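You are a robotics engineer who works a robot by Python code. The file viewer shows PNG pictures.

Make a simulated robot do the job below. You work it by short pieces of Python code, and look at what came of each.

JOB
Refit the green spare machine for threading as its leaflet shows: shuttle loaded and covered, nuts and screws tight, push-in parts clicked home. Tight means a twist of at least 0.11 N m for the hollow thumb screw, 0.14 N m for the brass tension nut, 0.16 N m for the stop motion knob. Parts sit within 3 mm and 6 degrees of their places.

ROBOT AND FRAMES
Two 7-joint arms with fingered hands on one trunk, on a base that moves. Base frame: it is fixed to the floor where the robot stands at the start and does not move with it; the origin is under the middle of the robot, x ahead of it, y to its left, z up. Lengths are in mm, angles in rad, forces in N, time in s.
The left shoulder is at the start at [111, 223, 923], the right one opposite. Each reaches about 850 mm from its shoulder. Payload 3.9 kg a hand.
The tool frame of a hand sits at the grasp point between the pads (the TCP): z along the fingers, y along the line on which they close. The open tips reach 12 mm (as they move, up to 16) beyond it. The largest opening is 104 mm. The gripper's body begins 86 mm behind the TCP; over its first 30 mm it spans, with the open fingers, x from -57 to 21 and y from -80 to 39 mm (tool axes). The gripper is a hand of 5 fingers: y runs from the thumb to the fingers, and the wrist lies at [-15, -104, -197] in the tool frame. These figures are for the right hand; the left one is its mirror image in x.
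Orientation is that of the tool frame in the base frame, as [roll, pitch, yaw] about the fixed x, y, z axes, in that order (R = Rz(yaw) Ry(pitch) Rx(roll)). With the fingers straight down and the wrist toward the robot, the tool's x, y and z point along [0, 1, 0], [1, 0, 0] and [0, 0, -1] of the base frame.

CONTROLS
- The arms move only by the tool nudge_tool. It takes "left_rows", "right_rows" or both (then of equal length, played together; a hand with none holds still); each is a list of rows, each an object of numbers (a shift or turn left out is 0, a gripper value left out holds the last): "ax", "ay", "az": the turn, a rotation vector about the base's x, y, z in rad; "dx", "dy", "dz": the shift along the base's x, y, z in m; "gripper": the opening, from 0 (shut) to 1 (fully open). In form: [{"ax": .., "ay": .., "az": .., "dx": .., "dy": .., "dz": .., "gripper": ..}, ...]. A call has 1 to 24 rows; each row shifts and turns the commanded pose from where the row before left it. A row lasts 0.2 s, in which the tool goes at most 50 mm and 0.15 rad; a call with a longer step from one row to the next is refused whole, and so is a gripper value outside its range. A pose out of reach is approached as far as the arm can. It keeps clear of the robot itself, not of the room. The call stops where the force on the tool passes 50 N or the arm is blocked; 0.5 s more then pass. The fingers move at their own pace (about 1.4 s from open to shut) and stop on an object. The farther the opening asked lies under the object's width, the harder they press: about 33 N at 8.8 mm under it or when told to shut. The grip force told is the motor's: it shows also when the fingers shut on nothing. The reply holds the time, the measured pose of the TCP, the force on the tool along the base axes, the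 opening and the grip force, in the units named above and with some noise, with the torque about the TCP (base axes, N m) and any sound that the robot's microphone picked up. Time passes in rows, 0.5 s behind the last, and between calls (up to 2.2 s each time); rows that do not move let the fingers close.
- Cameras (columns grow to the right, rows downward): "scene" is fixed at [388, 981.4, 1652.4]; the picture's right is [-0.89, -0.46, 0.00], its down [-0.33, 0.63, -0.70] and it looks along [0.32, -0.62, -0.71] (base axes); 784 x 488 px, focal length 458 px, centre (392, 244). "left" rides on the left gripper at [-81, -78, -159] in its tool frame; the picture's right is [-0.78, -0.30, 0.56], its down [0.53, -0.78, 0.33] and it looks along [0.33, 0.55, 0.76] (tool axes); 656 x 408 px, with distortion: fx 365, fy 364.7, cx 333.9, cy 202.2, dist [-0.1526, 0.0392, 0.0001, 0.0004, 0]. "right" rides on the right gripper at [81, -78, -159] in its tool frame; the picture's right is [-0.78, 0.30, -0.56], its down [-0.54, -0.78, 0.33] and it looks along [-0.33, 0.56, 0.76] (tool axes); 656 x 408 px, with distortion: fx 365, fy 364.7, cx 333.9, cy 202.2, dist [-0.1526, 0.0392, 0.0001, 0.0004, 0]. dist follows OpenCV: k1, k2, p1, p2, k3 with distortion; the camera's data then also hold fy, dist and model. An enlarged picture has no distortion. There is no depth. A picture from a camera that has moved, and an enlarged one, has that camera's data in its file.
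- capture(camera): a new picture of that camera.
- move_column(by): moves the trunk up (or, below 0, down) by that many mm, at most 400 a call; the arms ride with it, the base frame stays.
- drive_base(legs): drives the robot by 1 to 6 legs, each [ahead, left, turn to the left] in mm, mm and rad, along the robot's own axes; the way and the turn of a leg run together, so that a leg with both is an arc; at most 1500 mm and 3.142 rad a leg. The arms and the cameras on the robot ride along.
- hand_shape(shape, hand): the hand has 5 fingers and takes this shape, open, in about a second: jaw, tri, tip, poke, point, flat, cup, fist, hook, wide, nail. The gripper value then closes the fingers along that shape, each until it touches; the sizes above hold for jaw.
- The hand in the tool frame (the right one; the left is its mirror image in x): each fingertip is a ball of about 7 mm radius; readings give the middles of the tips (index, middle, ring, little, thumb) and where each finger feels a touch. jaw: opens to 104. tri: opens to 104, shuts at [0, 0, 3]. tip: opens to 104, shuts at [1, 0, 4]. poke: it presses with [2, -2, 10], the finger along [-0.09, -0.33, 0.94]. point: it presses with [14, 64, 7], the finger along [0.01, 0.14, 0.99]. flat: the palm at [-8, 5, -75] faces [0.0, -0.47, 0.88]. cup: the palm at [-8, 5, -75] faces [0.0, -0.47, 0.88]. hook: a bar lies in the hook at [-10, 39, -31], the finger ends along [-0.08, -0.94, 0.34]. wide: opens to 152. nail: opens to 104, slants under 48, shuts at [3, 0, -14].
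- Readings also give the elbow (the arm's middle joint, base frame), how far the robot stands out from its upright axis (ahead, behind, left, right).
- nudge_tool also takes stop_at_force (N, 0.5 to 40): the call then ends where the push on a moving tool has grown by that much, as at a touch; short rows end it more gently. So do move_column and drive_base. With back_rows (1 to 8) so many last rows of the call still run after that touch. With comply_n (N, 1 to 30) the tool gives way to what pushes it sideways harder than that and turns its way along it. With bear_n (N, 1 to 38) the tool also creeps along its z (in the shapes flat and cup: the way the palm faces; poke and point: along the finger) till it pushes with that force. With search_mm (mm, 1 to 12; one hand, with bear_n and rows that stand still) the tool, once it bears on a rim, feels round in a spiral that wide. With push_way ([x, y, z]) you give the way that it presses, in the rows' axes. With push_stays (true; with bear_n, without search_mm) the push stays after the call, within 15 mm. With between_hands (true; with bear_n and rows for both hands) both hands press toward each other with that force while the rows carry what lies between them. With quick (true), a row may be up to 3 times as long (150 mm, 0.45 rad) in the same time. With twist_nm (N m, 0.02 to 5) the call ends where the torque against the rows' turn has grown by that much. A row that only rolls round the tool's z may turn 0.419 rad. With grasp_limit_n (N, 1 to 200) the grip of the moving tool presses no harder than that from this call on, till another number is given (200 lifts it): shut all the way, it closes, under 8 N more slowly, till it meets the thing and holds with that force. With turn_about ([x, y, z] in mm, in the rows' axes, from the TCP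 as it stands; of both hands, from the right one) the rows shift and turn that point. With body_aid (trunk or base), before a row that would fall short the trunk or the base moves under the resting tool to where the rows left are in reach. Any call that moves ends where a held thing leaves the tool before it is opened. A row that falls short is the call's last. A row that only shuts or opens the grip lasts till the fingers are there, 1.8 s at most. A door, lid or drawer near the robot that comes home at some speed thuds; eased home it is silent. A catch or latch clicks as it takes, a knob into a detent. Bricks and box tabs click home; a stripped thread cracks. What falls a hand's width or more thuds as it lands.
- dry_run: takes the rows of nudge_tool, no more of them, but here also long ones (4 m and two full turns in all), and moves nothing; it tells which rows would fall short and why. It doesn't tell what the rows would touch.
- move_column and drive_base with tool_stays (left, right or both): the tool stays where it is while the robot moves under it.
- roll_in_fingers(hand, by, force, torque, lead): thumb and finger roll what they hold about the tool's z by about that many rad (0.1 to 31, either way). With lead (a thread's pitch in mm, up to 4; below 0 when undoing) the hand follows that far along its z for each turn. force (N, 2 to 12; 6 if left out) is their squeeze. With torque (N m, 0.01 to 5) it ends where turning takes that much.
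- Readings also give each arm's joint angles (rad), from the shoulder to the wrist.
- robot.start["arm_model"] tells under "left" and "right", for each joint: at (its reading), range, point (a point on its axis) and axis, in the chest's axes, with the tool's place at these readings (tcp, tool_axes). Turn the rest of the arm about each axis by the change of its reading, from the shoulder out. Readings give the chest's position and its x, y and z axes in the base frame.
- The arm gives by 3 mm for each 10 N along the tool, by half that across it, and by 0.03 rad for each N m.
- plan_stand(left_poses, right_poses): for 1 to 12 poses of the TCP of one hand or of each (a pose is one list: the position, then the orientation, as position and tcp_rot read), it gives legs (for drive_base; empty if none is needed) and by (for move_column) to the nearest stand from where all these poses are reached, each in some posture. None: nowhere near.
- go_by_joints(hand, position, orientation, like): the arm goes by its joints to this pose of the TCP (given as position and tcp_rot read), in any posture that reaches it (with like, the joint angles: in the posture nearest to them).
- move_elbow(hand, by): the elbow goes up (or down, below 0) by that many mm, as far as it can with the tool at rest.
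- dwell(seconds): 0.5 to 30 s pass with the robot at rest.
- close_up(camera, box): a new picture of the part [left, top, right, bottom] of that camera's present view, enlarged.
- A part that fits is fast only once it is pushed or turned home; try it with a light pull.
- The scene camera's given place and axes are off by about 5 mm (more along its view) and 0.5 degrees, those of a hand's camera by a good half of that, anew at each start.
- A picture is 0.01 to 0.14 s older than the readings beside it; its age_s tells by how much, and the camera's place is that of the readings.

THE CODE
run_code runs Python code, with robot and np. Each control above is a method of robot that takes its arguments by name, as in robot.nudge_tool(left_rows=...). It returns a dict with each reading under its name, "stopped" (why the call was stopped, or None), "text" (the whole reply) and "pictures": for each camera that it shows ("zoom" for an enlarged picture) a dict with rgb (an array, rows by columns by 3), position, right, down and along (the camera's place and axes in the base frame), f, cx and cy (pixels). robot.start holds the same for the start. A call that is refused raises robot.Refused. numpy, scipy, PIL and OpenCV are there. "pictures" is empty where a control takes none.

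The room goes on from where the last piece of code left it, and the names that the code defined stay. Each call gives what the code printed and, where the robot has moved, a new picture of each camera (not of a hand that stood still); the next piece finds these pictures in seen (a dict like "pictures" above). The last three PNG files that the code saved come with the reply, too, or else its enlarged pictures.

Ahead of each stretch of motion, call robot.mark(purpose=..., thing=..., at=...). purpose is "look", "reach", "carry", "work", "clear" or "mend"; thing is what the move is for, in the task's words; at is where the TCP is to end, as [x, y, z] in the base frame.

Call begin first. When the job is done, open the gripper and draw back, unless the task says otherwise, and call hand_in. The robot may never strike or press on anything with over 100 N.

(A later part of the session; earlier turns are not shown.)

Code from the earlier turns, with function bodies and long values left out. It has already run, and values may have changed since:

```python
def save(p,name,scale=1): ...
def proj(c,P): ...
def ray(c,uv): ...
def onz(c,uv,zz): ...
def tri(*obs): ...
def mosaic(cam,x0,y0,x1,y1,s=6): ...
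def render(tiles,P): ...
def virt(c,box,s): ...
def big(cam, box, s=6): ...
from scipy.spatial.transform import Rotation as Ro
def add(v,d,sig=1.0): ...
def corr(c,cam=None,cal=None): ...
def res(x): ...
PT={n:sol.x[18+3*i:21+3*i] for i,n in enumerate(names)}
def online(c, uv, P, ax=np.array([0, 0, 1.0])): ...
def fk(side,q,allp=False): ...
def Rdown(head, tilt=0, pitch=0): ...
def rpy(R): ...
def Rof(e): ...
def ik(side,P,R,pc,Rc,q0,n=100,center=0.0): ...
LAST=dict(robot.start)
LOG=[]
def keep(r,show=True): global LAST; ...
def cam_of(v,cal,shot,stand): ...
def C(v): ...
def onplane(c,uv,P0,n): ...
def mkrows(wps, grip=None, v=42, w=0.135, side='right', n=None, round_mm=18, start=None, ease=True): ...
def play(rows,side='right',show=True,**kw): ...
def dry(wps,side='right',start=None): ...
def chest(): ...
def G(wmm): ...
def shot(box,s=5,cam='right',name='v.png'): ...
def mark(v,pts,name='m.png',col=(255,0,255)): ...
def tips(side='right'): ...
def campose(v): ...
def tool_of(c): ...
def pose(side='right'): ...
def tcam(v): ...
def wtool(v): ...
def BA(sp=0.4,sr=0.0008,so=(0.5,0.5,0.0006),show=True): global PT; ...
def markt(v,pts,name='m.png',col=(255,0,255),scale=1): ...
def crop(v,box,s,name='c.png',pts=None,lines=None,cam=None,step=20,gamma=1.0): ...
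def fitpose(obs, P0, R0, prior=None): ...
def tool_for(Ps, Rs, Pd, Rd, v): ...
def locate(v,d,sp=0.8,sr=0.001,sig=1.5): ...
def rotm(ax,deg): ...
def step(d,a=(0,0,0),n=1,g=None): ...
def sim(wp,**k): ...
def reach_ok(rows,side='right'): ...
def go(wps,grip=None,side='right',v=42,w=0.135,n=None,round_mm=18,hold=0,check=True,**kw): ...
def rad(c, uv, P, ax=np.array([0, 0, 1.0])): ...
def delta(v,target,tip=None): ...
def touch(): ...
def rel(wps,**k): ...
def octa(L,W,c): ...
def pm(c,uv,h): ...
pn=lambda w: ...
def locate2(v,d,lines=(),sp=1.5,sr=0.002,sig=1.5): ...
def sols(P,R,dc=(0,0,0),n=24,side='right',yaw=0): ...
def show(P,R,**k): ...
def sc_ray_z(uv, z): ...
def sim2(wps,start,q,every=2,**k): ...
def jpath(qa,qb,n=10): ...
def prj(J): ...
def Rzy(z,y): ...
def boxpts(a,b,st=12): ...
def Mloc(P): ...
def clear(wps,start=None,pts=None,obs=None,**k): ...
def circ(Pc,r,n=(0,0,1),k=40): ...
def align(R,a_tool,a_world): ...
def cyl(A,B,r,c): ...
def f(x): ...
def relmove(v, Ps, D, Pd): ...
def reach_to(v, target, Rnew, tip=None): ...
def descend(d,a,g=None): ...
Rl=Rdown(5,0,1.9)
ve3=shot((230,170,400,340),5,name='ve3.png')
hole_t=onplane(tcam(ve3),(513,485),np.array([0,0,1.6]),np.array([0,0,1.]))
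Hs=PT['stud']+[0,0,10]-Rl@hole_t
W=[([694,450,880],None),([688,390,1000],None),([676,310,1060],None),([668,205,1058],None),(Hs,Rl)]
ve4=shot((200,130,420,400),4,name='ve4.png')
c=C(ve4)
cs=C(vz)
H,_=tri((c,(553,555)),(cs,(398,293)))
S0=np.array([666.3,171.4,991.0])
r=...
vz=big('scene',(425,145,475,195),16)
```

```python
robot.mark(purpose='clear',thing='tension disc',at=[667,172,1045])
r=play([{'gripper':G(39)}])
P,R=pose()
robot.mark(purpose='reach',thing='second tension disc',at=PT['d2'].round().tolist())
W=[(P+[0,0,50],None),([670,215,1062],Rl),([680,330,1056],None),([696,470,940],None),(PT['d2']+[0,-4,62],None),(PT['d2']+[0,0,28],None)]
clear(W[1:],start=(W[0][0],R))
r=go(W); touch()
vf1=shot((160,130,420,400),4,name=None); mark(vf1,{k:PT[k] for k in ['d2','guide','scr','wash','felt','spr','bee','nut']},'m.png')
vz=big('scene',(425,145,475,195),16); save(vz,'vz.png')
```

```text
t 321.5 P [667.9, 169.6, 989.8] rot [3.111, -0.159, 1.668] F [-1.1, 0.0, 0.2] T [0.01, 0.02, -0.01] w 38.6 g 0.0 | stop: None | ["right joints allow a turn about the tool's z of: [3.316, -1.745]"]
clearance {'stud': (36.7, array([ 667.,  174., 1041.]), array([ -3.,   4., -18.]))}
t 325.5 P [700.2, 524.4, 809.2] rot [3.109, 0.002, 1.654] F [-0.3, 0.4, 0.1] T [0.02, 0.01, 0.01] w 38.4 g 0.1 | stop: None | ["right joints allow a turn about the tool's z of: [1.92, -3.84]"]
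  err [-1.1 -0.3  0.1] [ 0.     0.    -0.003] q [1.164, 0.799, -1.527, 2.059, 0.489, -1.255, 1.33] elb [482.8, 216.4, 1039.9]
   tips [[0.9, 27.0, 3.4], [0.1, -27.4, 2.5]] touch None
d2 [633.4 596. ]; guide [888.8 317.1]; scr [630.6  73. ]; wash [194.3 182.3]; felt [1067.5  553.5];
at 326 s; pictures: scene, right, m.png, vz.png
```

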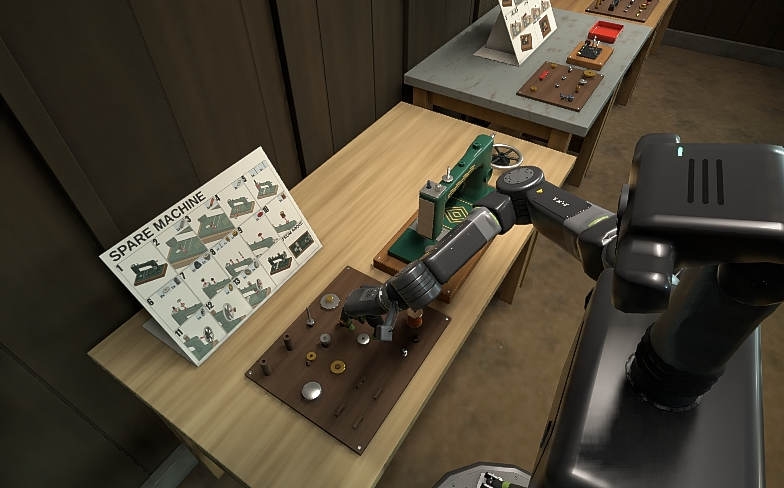

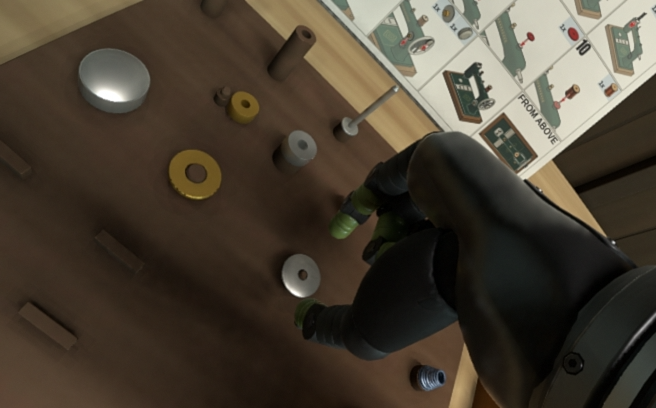

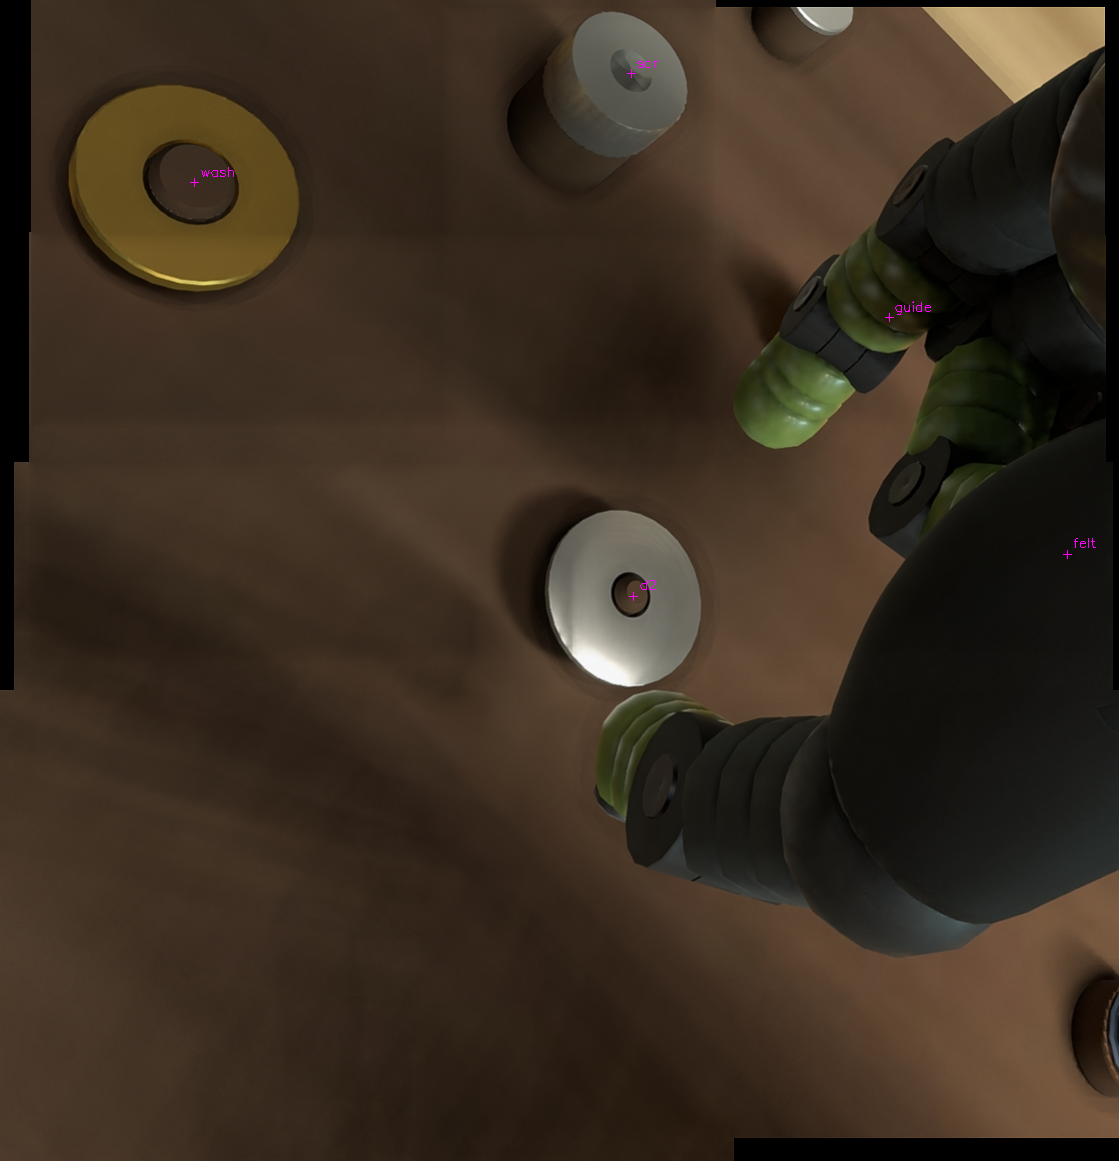

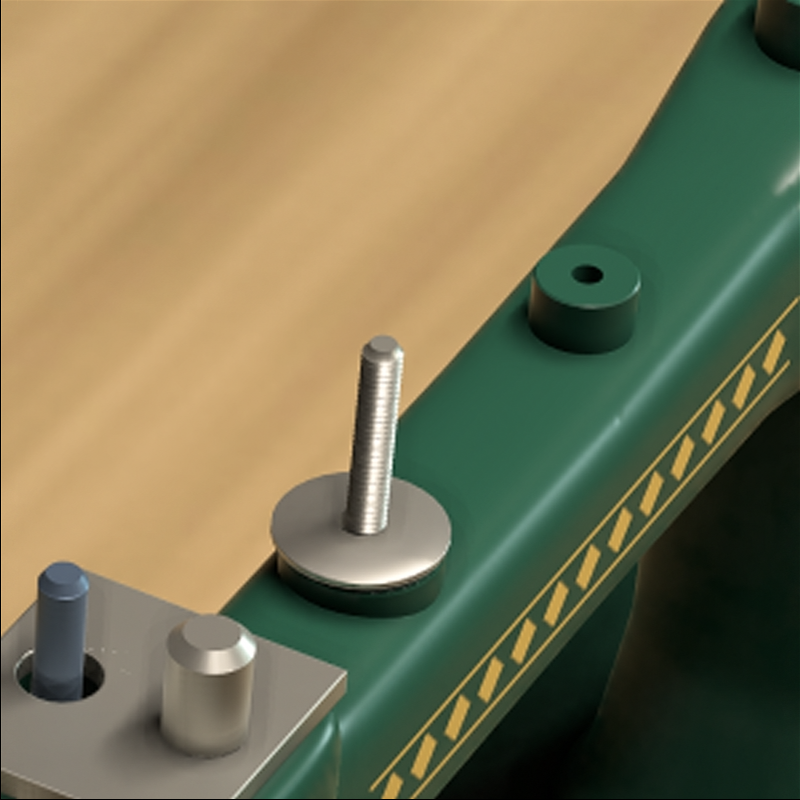

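```python
locate2(vf1,{'d2':(631,594),'scr':(631,70),'wash':(191,182)})
c=C(vf1); Dh=onz(c,(631,594),781.9); print(Dh)
TIPD=np.array([0.4,0.3,3.3])
d,a=reach_to(vf1,[Dh[0],Dh[1],780.6],Rl,TIPD); print(d,a)
r=play(descend(d,a)+[{}]+[{'gripper':0.0}]+[{}]*2,grasp_limit_n=5); touch()
t=LOG[-1].get('right_touch')
if t and t[0] and t[4] and 20<LAST['right_grip_width']<26:
    robot.mark(purpose='carry',thing='second tension disc',at=[666,171,995])
    F=np.array(LAST['right_wrist_force']); 
    r=play(step([0.3*F[0],0.3*F[1],1.5],n=1)+step([0,0,6],n=1)+step([0,0,18],n=1)); touch()
vf2=shot((230,170,400,340),5,name='vf2.png')
```

```text
shot [ 0.258   0.1008  0.4298 -0.0007 -0.0003  0.0001] res px [ 0.9  0.8 -1.8  1.   0.7 -1.6]
[699.76853468 524.82035483 781.9       ]
[  0.45744197   0.66665458 -25.90155962] [-0.0001305  -0.00072733  0.00401584]
t 328.3 P [701.6, 524.5, 783.3] rot [3.109, 0.004, 1.654] F [0.5, 0.5, -0.2] T [-0.05, 0.01, -0.02] w 17.7 g 4.8 | stop: None | ["right joints allow a turn about the tool's z of: [1.92, -0.873]"]
   tips [[0.0, 16.1, 4.2], [-0.5, -19.3, 3.7]] touch [[-0.5, 10.8, 4.0], None, None, None, [-0.4, -13.9, 3.2]]
at 328 s; pictures: scene, right, vf2.png
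```

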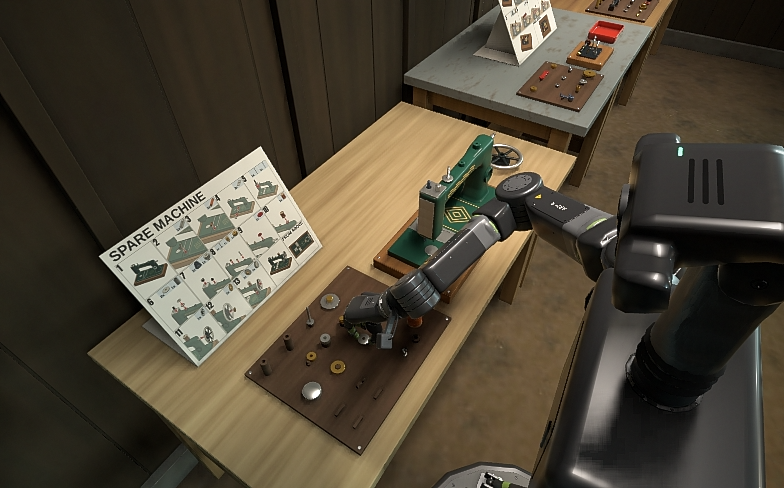

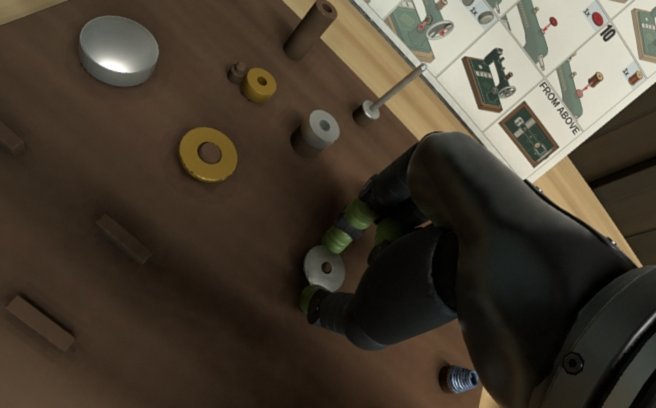

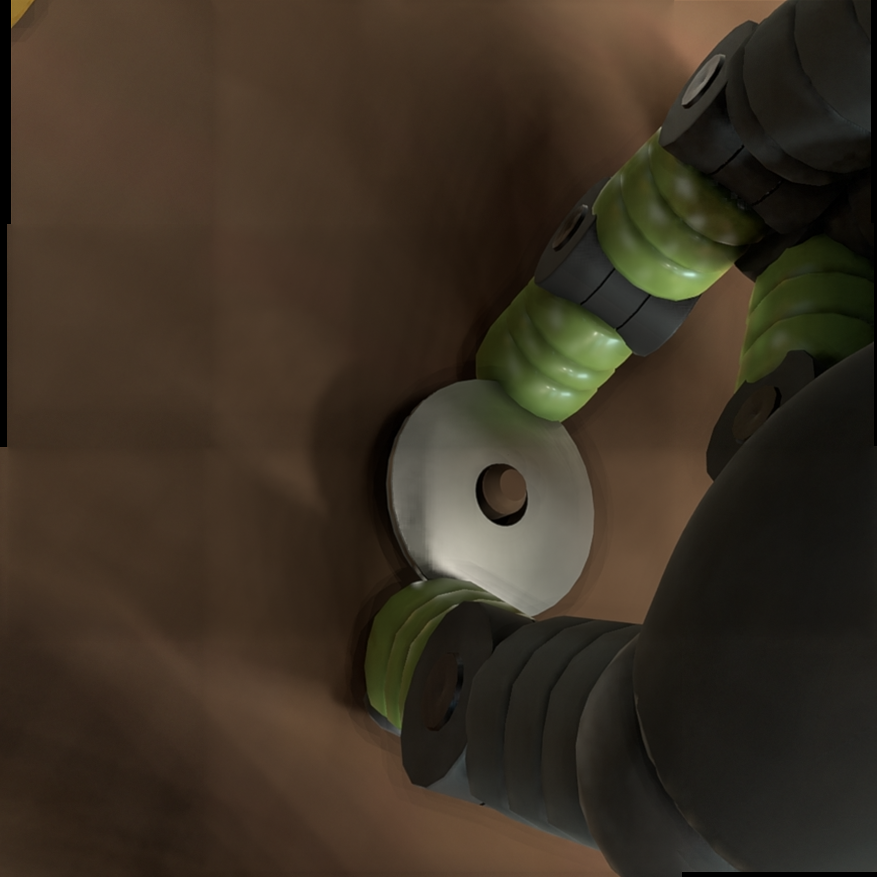

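```python
robot.mark(purpose='carry',thing='second tension disc',at=[666,171,995])
r=play(step([0,0,2],n=1)+step([0,0,8],n=1)+step([0,0,20],n=1)); touch()
t=LOG[-1].get('right_touch')
if t and t[0] and t[4]:
    hole_t=onplane(tcam(vf2),(502,494),np.array([0,0,2.2]),np.array([0,0,1.])); print(hole_t)
    Hs=PT['stud']+[0,0,10]-Rl@hole_t+[1,-0.7,0]
    W=[([698,500,880],None),([690,410,1000],None),([677,315,1060],None),([668,205,1058],None),(Hs,Rl)]
    r=go(W); touch()
vf3=shot((200,130,420,400),4,name='vf3.png')
vz=big('scene',(425,145,475,195),16); save(vz,'vz.png')
```

```text
t 329.4 P [700.7, 525.2, 812.8] rot [3.109, 0.002, 1.654] F [0.7, -1.1, -0.5] T [0.01, -0.04, -0.02] w 17.9 g 5.3 | stop: None | ["right joints allow a turn about the tool's z of: [1.92, -3.84]"]
   tips [[-0.3, 16.0, 4.9], [-0.5, -19.3, 3.7]] touch [[0.0, 11.7, 4.4], None, None, None, [-0.1, -13.8, 2.9]]
[ 0.62524285 -0.7292292   2.2       ]
t 333.4 P [669.7, 169.4, 1030.9] rot [3.109, 0.002, 1.665] F [0.1, 0.0, 0.4] T [-0.02, -0.01, 0.0] w 18.0 g 5.0 | stop: None | ["right joints allow a turn about the tool's z of: [2.967, -1.745]"]
  err [ 0.2  1.1 -1.6] [-0.001 -0.     0.005] q [1.44, 1.63, -1.162, 1.808, 1.567, -1.108, 0.101] elb [267.5, 109.9, 1161.2]
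   tips [[-0.3, 16.0, 4.9], [-0.5, -19.3, 3.7]] touch [[0.1, 10.5, 4.2], None, None, None, [0.0, -13.8, 2.7]]
at 333 s; pictures: scene, right, vf3.png, vz.png
```

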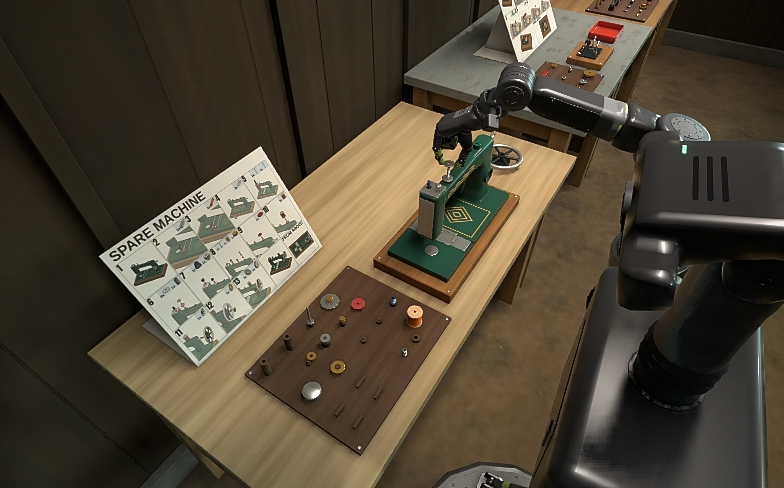

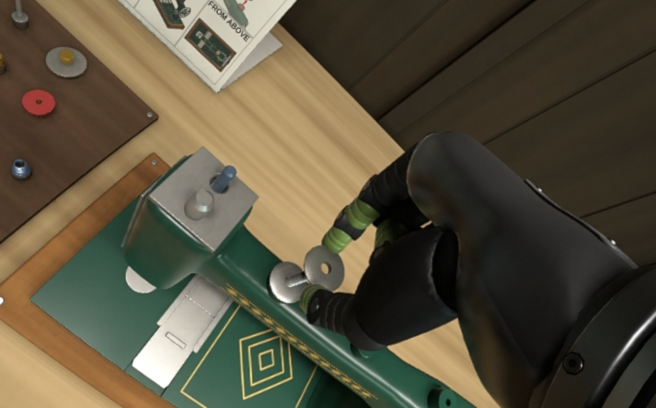

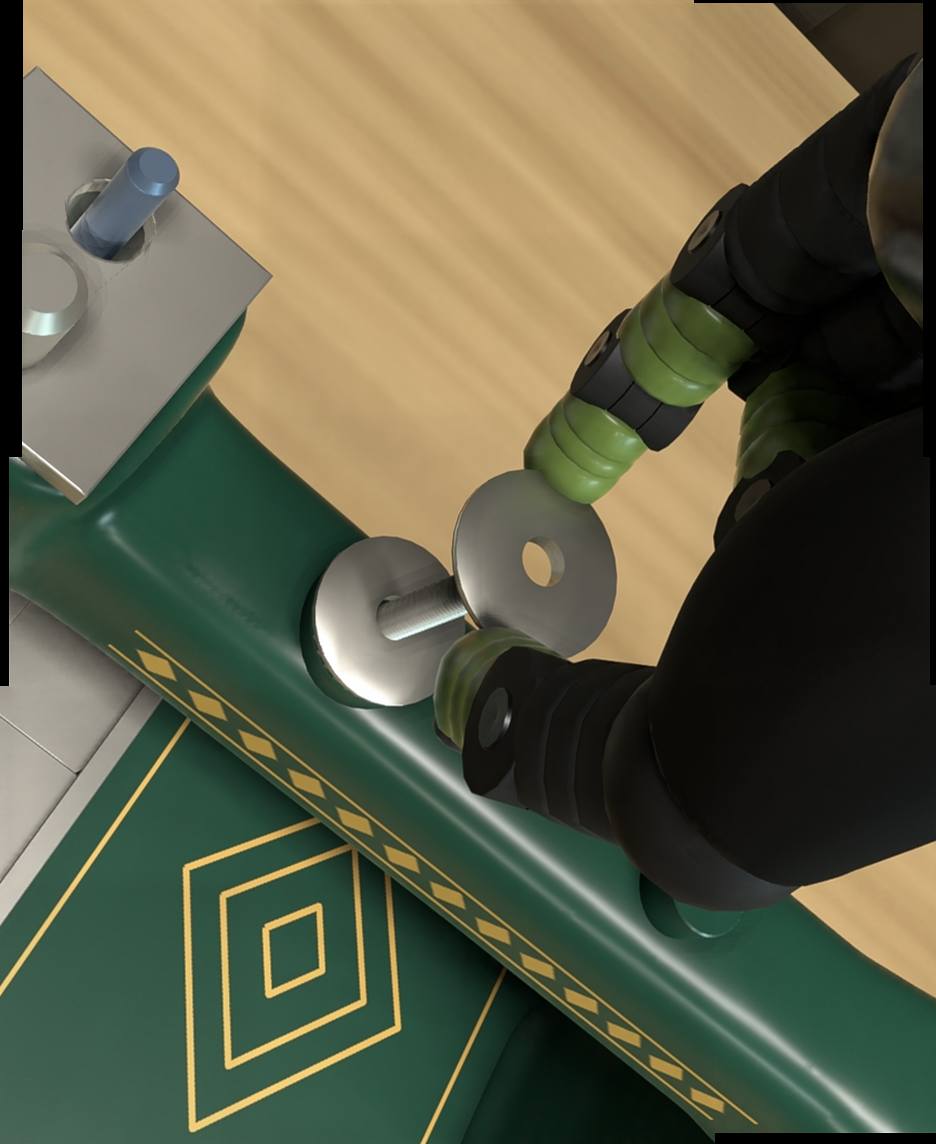

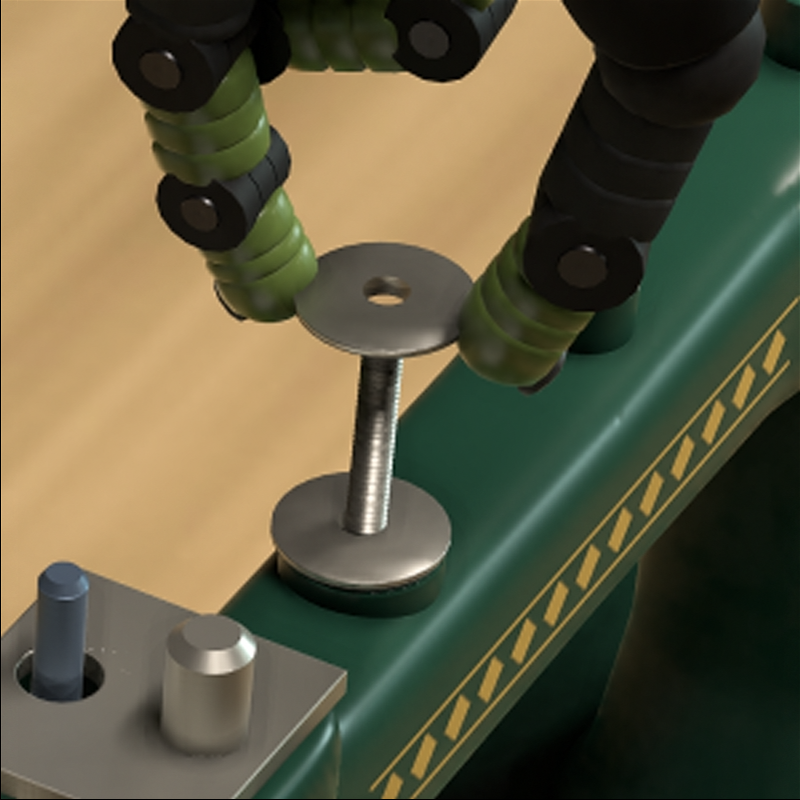

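```python
locate2(vf3,{'pt':(154,166),'hbr':(272,276),'hbl':(37,67),'hfr':(83,497),'df':(192,1129),'dl':(186,868)})
c=C(vf3); cs=C(vz)
H,e=tri((c,(544,562)),(cs,(386,290))); F,e2=tri((c,(396,619)),(cs,(366,524))); print(H,e,F,e2)
dx=np.array([666.3,171.3])-H[:2]; print(dx)
r=play(step([dx[0],dx[1],-3],n=2)+step([0,0,-12],n=4)+step([0,0,-21],n=4)+step([0,0,-4.5],n=2),stop_at_force=2.2); touch()
vf4=shot((230,170,400,340),4,name='vf4.png')
vz=big('scene',(425,145,475,195),16); save(vz,'vz.png')
```

```text
shot [ 0.7015  0.959   0.4185  0.0003 -0.0006 -0.0012] res px [ 0.5  0.4  0.8  0.2 -2.6  0.4  1.4 -0.7  0.1  0.2 -0.3 -0.4]
[ 666.8  170.9 1030.1] [0.1 0.1] [666.5 171.2 989.4] [0.3 0.3]
[-0.5  0.4]
t 336.6 P [667.6, 170.9, 994.0] rot [3.107, 0.002, 1.661] F [-0.6, -0.3, 2.9] T [0.01, 0.0, -0.01] w 16.0 g 5.5 | stop: stopped in row 12 (right hand): the force on the tool changed by as much as was asked; the commanded pose now lies on the row's line, as far along as the tool got | ["right joints allow a turn about the tool's z of: [2.967, -2.793]", "stopped in row 12 (right hand): the force on the tool changed by as much as was asked; the commanded pose now lies on the row's line, as far along as the tool got"]
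   tips [[0.1, 14.5, 4.2], [0.8, -18.3, 2.2]] touch [[0.2, 10.5, 6.6], None, None, None, [0.4, -13.6, 5.7]]
at 337 s; pictures: scene, right, vf4.png, vz.png
```

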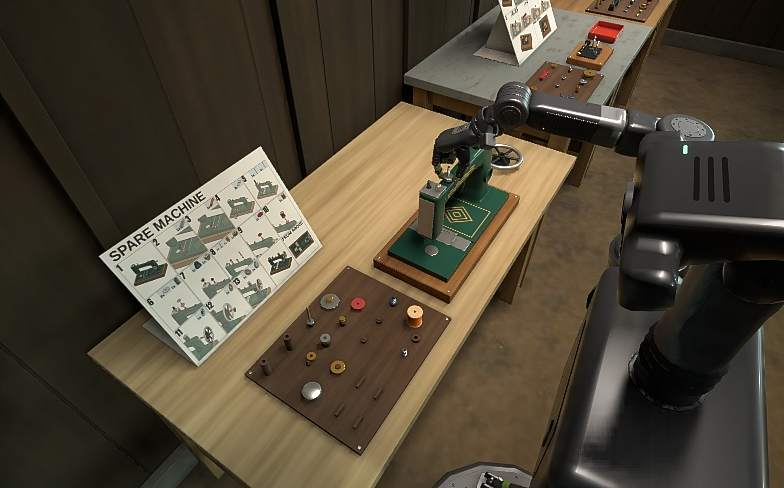

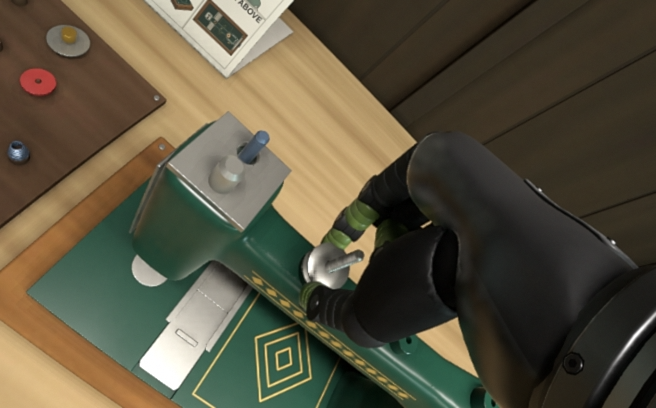

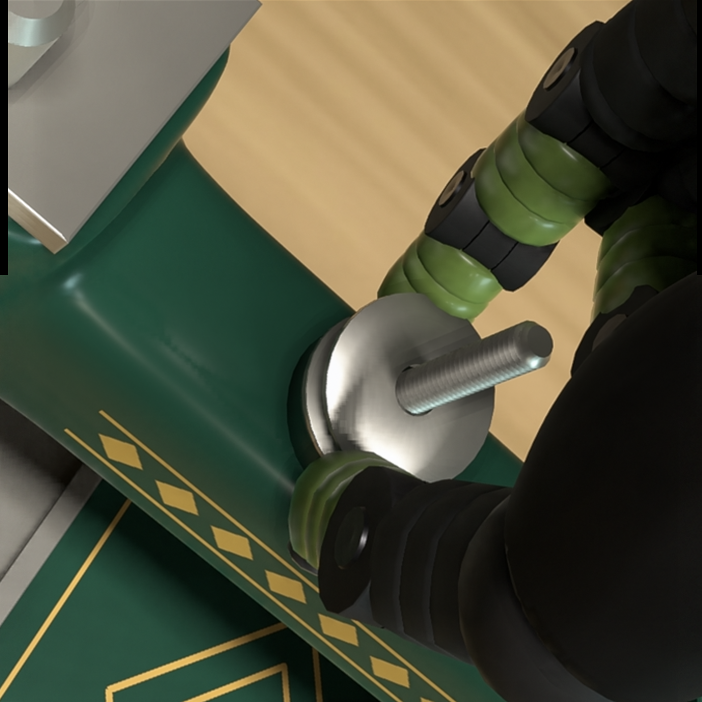

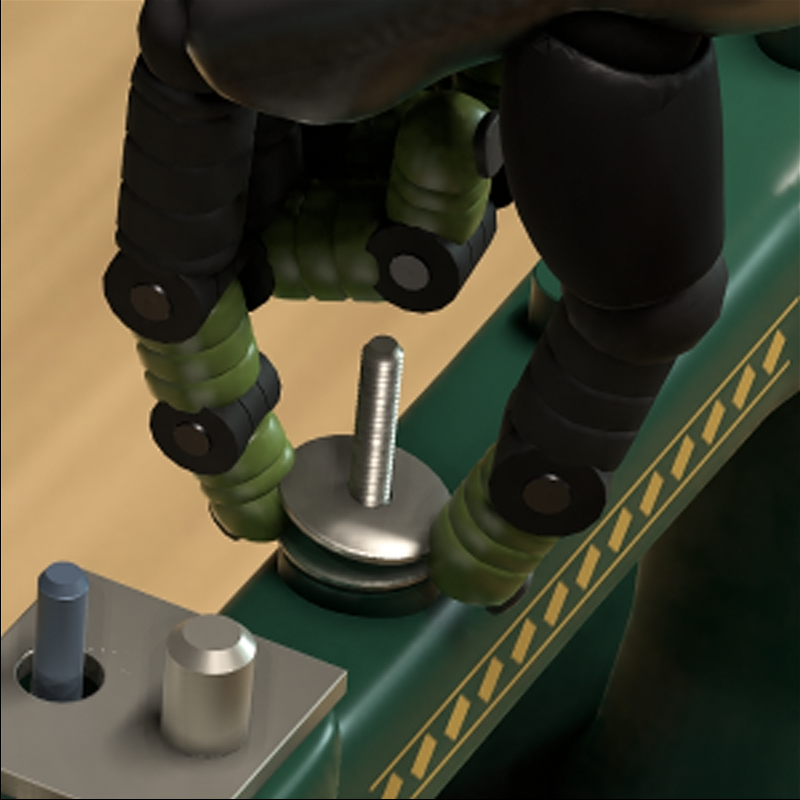

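```python
robot.mark(purpose='clear',thing='second tension disc',at=[667,172,1045])
r=play([{'gripper':G(39)}])
P,R=pose(); Rs48=Rdown(48,0,1.9); PT['spr']=np.array([604.6,513.0,788.2])
robot.mark(purpose='reach',thing='coil spring',at=PT['spr'].round().tolist())
W=[(P+[0,0,48],None),([668,215,1062],None),([668,335,1052],Rdown(22,0,1.9)),([630,470,920],Rs48),(PT['spr']+[2,-4,60],None),(PT['spr']+[0,0,26],None)]
clear(W[1:],start=(W[0][0],R))
r=go(W,grip=[(0.3,G(24))]); touch()
vg1=shot((130,130,420,400),4,name=None); mark(vg1,{k:PT[k] for k in ['tfl','wash','spr','bee','nut']},'m.png')
vz=big('scene',(425,145,475,195),16); save(vz,'vz.png')
vz2=big('scene',(385,325,425,365),20); save(vz2,'vz2.png')
```

```text
t 338.1 P [669.2, 169.8, 991.8] rot [3.11, 0.002, 1.663] F [-0.2, -1.1, -1.4] T [0.0, 0.01, 0.04] w 42.0 g 0.1 | stop: None | ["right joints allow a turn about the tool's z of: [2.967, -2.793]"]
clearance {'stud': (39.0, array([ 668.,  174., 1043.]), array([ -3., -10., -18.]))}
t 342.3 P [604.7, 513.8, 814.9] rot [3.113, 0.001, 2.412] F [-0.3, 0.1, 0.5] T [-0.01, 0.01, 0.0] w 24.6 g 0.1 | stop: None | ["right joints allow a turn about the tool's z of: [1.396, -3.665]"]
  err [-0.7  0.   0.2] [-0.003  0.005  0.004] q [1.005, 1.101, -1.4, 2.246, 0.848, -0.81, 0.426] elb [404.7, 156.8, 1056.7]
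   tips [[0.7, 18.9, 3.9], [0.2, -20.8, 2.5]] touch None
wash [1055.4   41.4]; spr [785.  601.9]; nut [1233.4   26.3];
at 342 s; pictures: scene, right, m.png, vz.png, vz2.png
```

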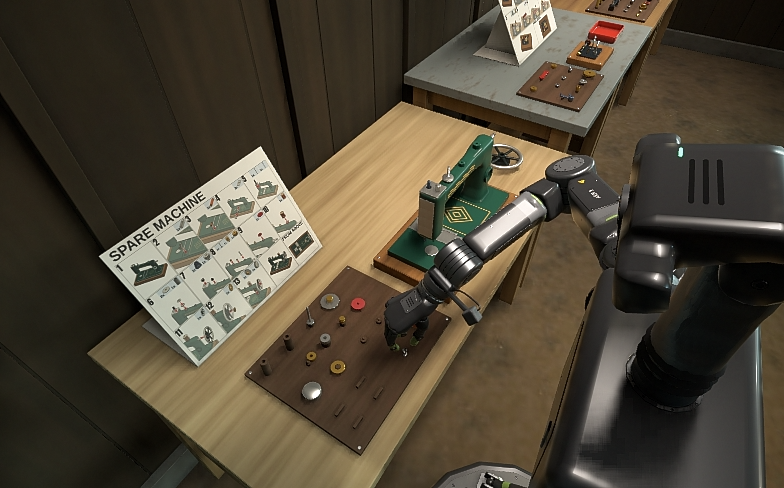

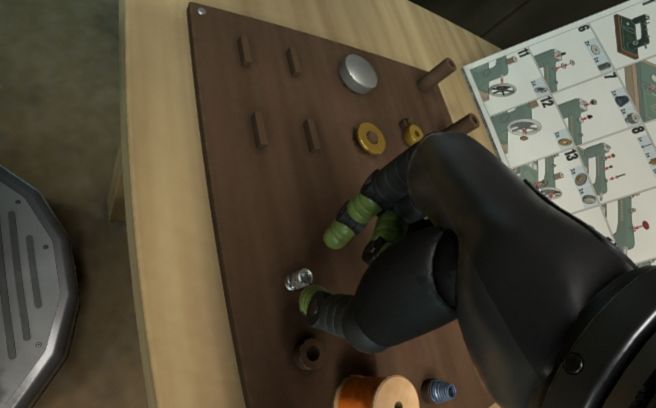

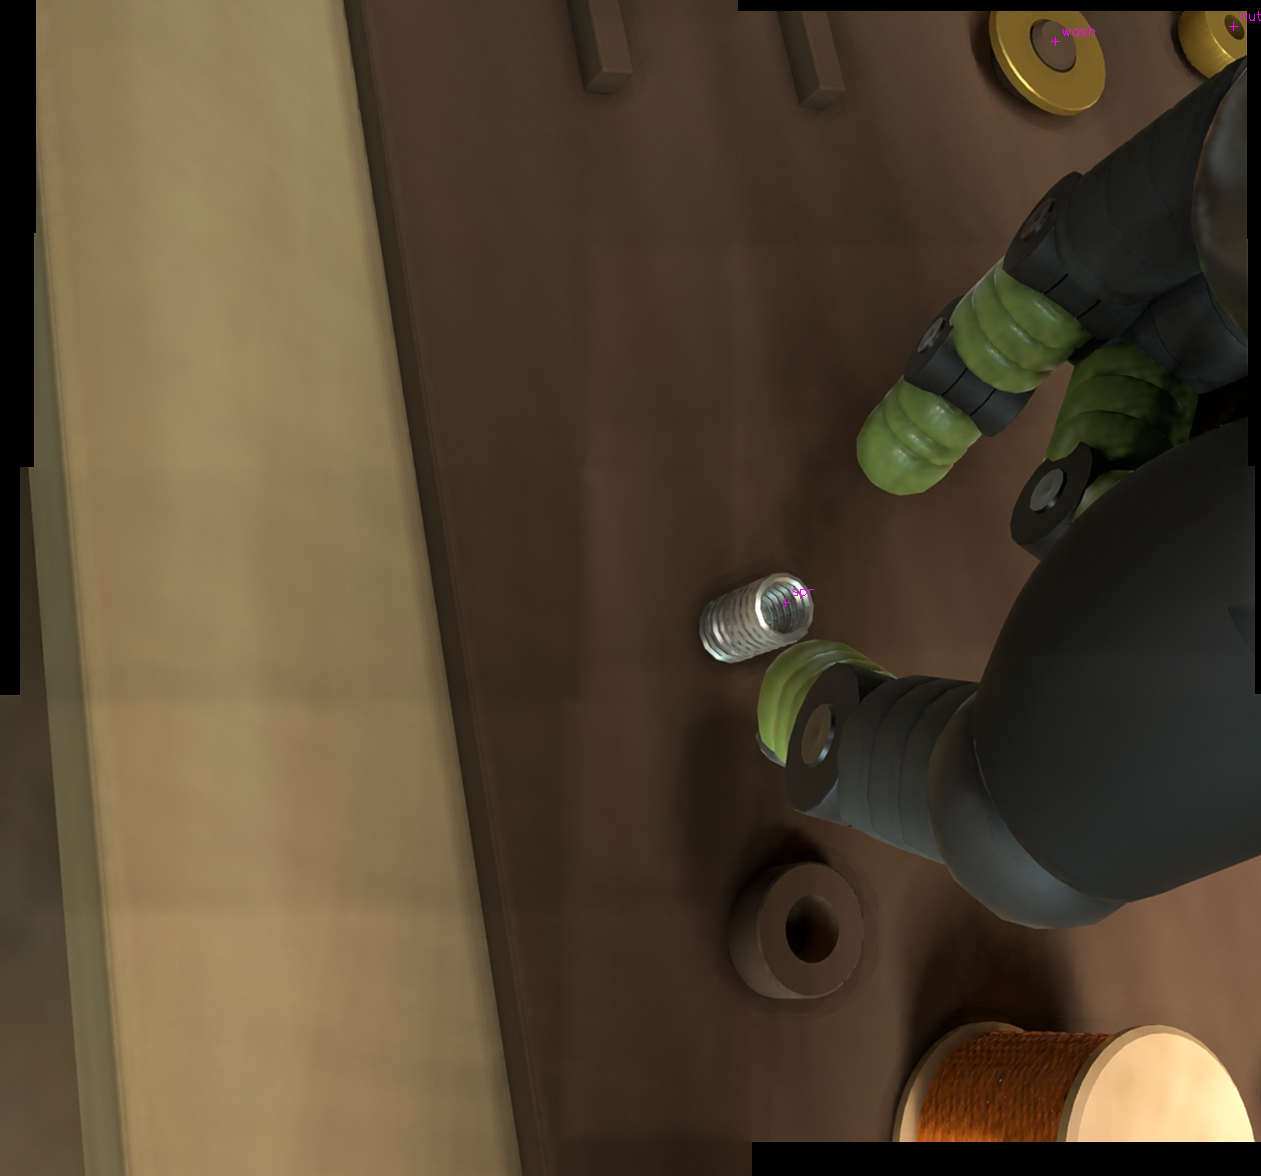

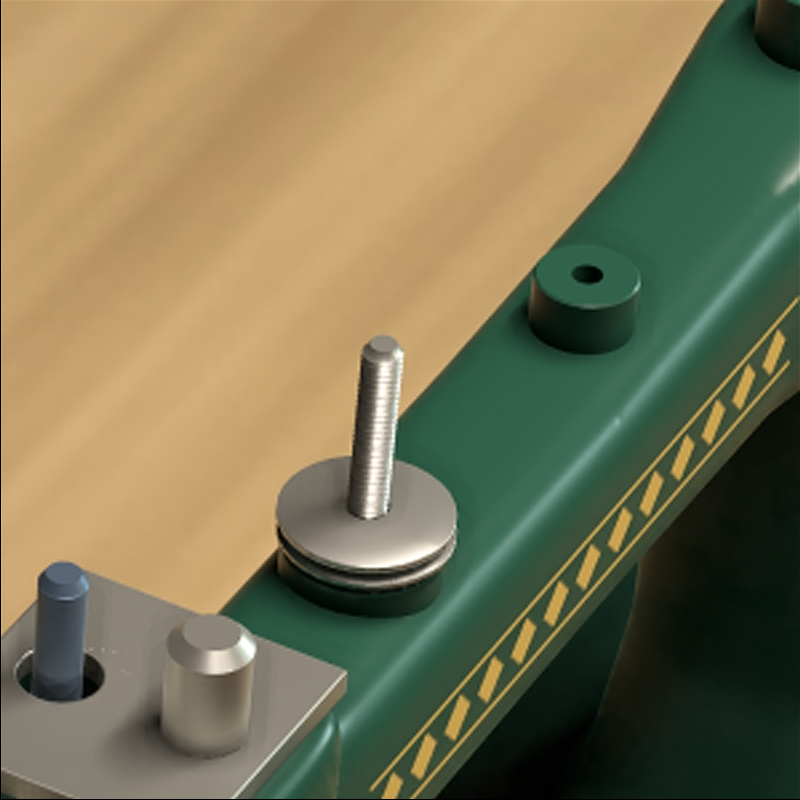

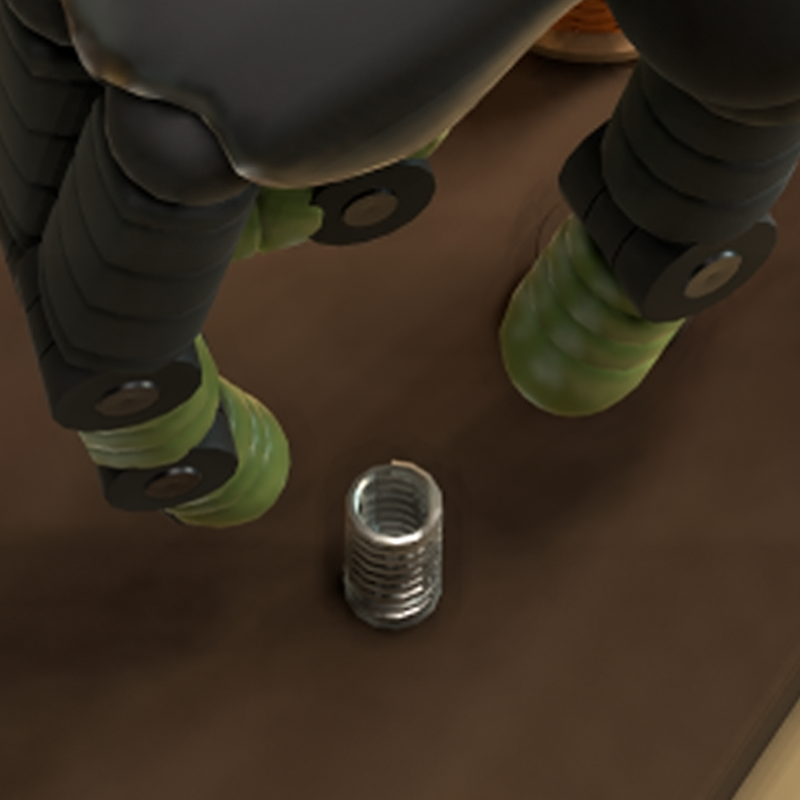

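```python
locate2(vg1,{'wash':(1054,45),'spr':(785,607)},sp=1.0,sr=0.001)
c=C(vg1); cs=C(vz2)
St,e=tri((c,(785,607)),(cs,(394,504))); Sb,e2=tri((c,(727,627)),(cs,(393,586))); print(St,e,Sb,e2)
Pw,Rw=wtool(vg1); t=np.array(LAST['right_fingertips'],float)
crop(vg1,(660,400,980,720),3,'c1.png',lines=cyl(St,[St[0],St[1],769.5],5.2,c)+[circ(St,5.2),circ(St,3.9),circ(Pw+Rw@t[0],7,c['along'])])
crop(vz2,(130,280,680,660),2,'c2.png',lines=cyl(St,[St[0],St[1],769.5],5.2,cs)+[circ(St,5.2),circ(St,3.9),circ(Pw+Rw@t[0],7,cs['along']),circ(Pw+Rw@t[4],7,cs['along'])])
```

```text
shot [ 0.062  -0.6965 -0.1237  0.0002  0.0002  0.0002] res px [ 0.8  0.  -0.5 -0.3]
[604.6 513.  788.1] [0.2 0.2] [604.2 513.3 771.5] [0. 0.]
at 342 s; pictures: c1.png, c2.png
```

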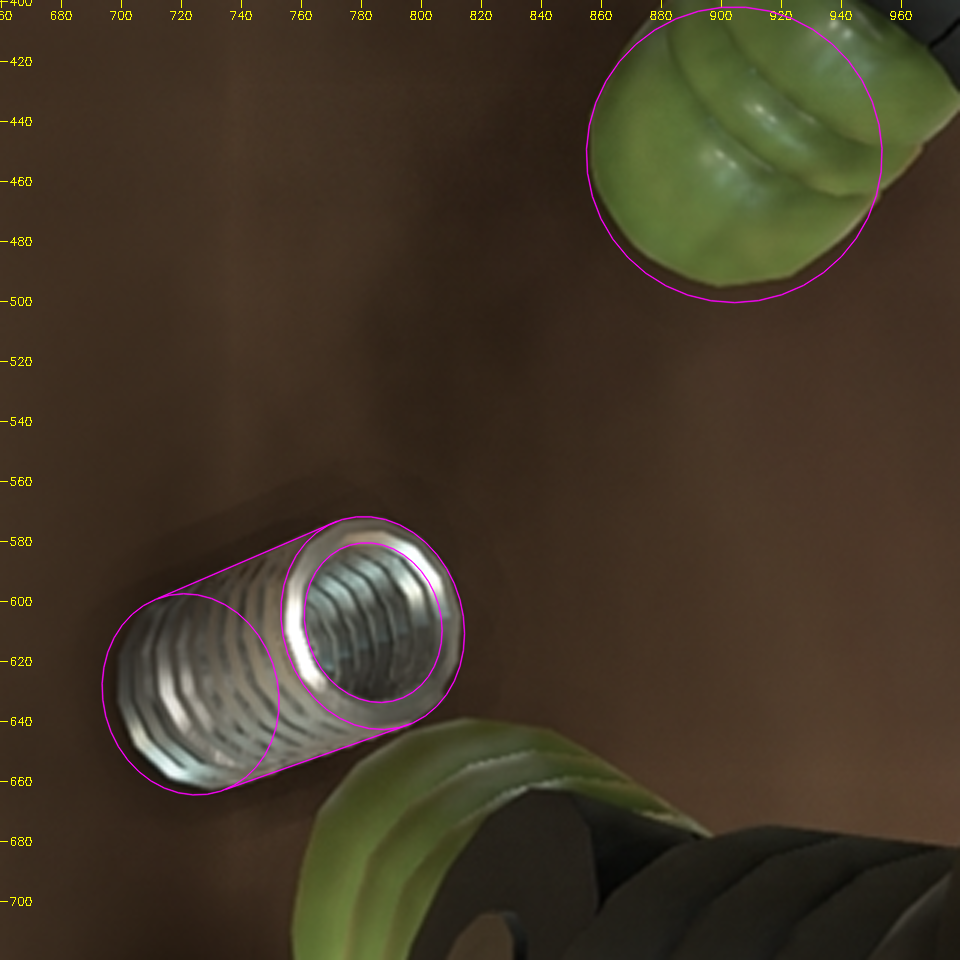

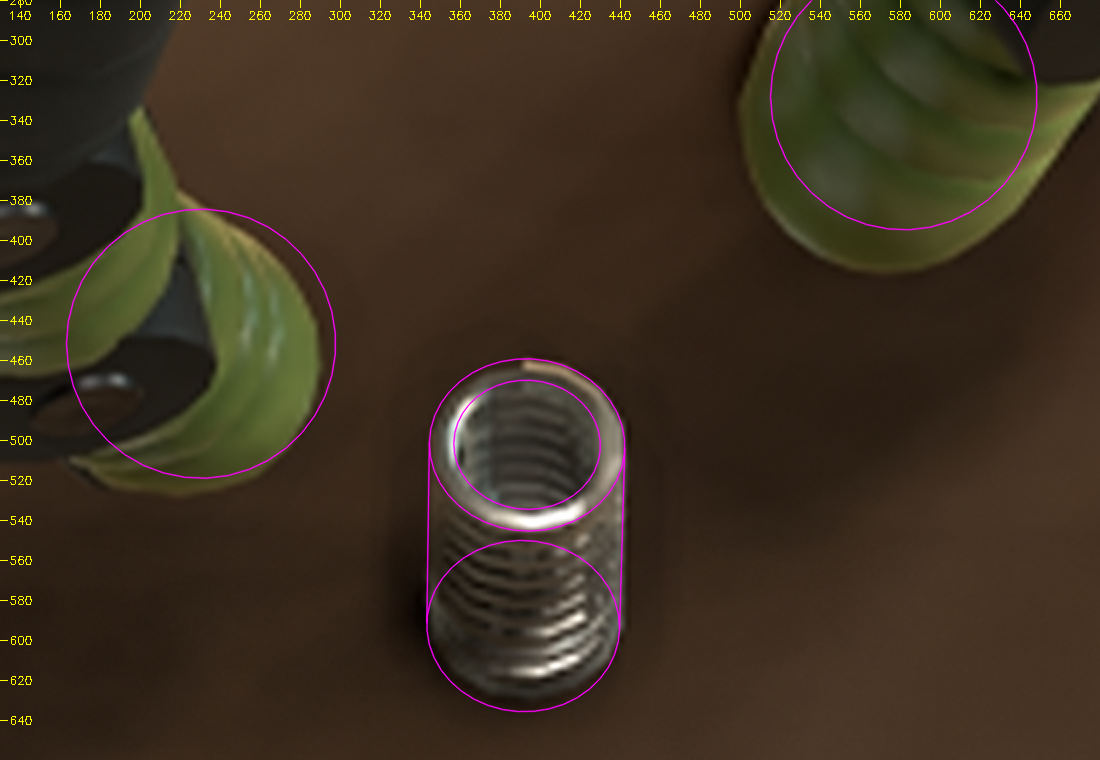

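```python
TIPC=np.array([0.5,0.0,3.3])
d,a=reach_to(vg1,St-[0,0,5.5],Rs48,TIPC); print(d,a)
r=play(descend(d,a,g=G(17))+[{}]*2); 
vg2=shot((250,190,400,340),5,name='vg2.png'); vz2=big('scene',(385,325,425,365),20); save(vz2,'vz2.png')
```

```text
[  0.70610139  -0.81501095 -28.92404025] [ 0.00253937 -0.00437751 -0.00375356]
t 343.6 P [606.1, 511.6, 784.5] rot [3.104, 0.004, 2.401] F [1.3, -0.1, -0.2] T [-0.02, -0.02, -0.02] w 18.5 g 0.1 | stop: None | ["right joints allow a turn about the tool's z of: [2.269, -3.665]"]
at 344 s; pictures: scene, right, vg2.png, vz2.png
```

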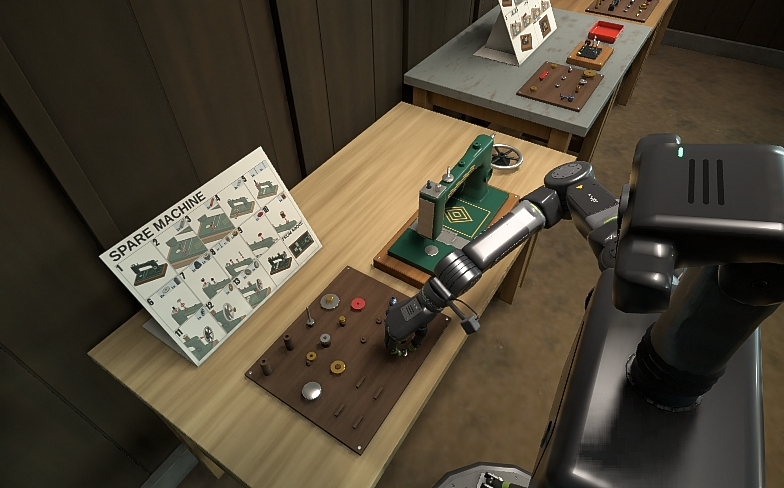

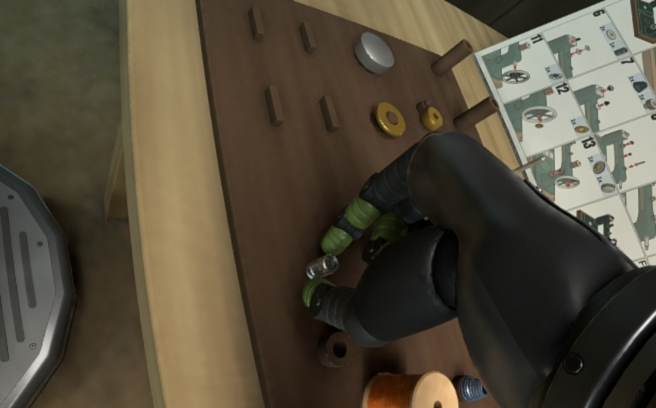

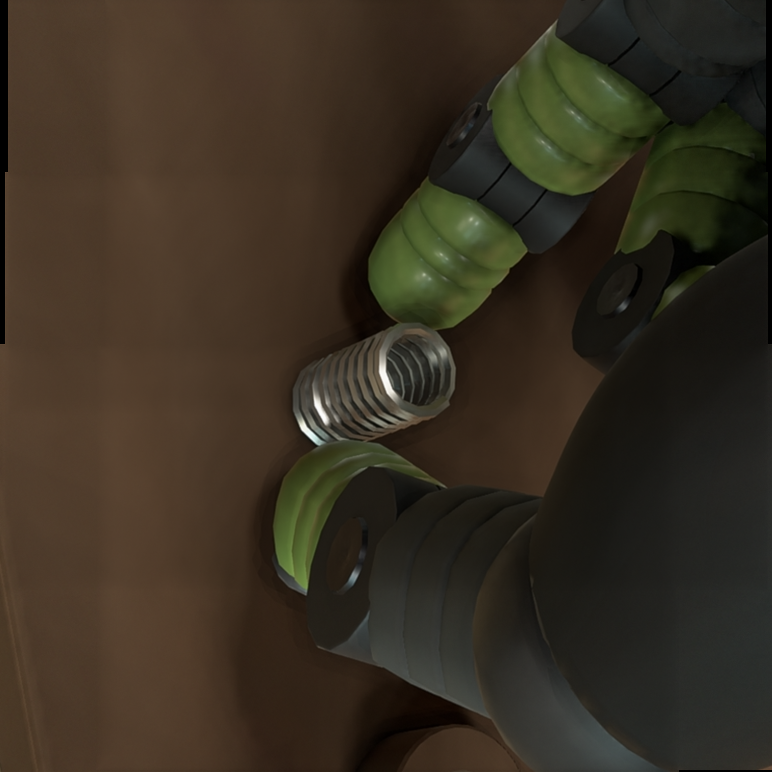

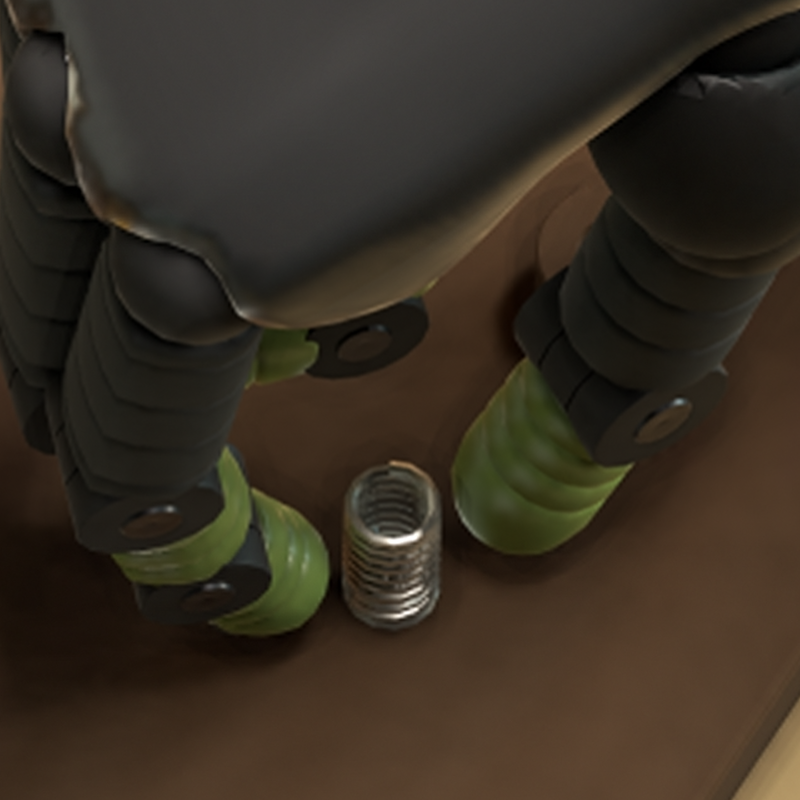

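```python
print(onplane(tcam(vg2),(418,369),np.array([0,0,-2.2]),np.array([0,0,1.])).round(1))
r=play([{'gripper':0.0}]+[{}]*3,grasp_limit_n=3.5); touch()
t=LOG[-1].get('right_touch')
if t and t[0] and t[4]:
    robot.mark(purpose='carry',thing='coil spring',at=[684,241,1018])
    r=play(step([0,0,4],n=1)+step([0,0,22],n=2)); touch()
vg3=shot((250,190,400,340),5,name='vg3.png'); vz2=big('scene',(385,320,425,360),20); save(vz2,'vz2.png')
```

```text
[ 1.3  0.7 -2.2]
t 345.1 P [606.1, 511.4, 784.5] rot [3.104, 0.004, 2.401] F [0.8, 0.4, -0.4] T [0.01, 0.0, -0.01] w 7.7 g 3.5 | stop: None | ["right joints allow a turn about the tool's z of: [2.269, -3.665]"]
   tips [[0.5, 9.9, 4.2], [0.7, -11.4, 2.1]] touch [[1.0, 5.0, 4.6], None, None, None, [1.0, -4.5, 2.7]]
t 346.1 P [605.4, 511.5, 812.1] rot [3.104, 0.004, 2.401] F [0.1, -0.7, 0.4] T [-0.01, 0.02, 0.0] w 7.6 g 3.1 | stop: None | ["right joints allow a turn about the tool's z of: [1.396, -3.665]"]
   tips [[0.5, 9.9, 4.2], [0.7, -11.4, 2.1]] touch [[0.4, 4.3, 4.3], None, None, None, [1.7, -5.4, 3.5]]
at 346 s; pictures: scene, right, vg3.png, vz2.png
```

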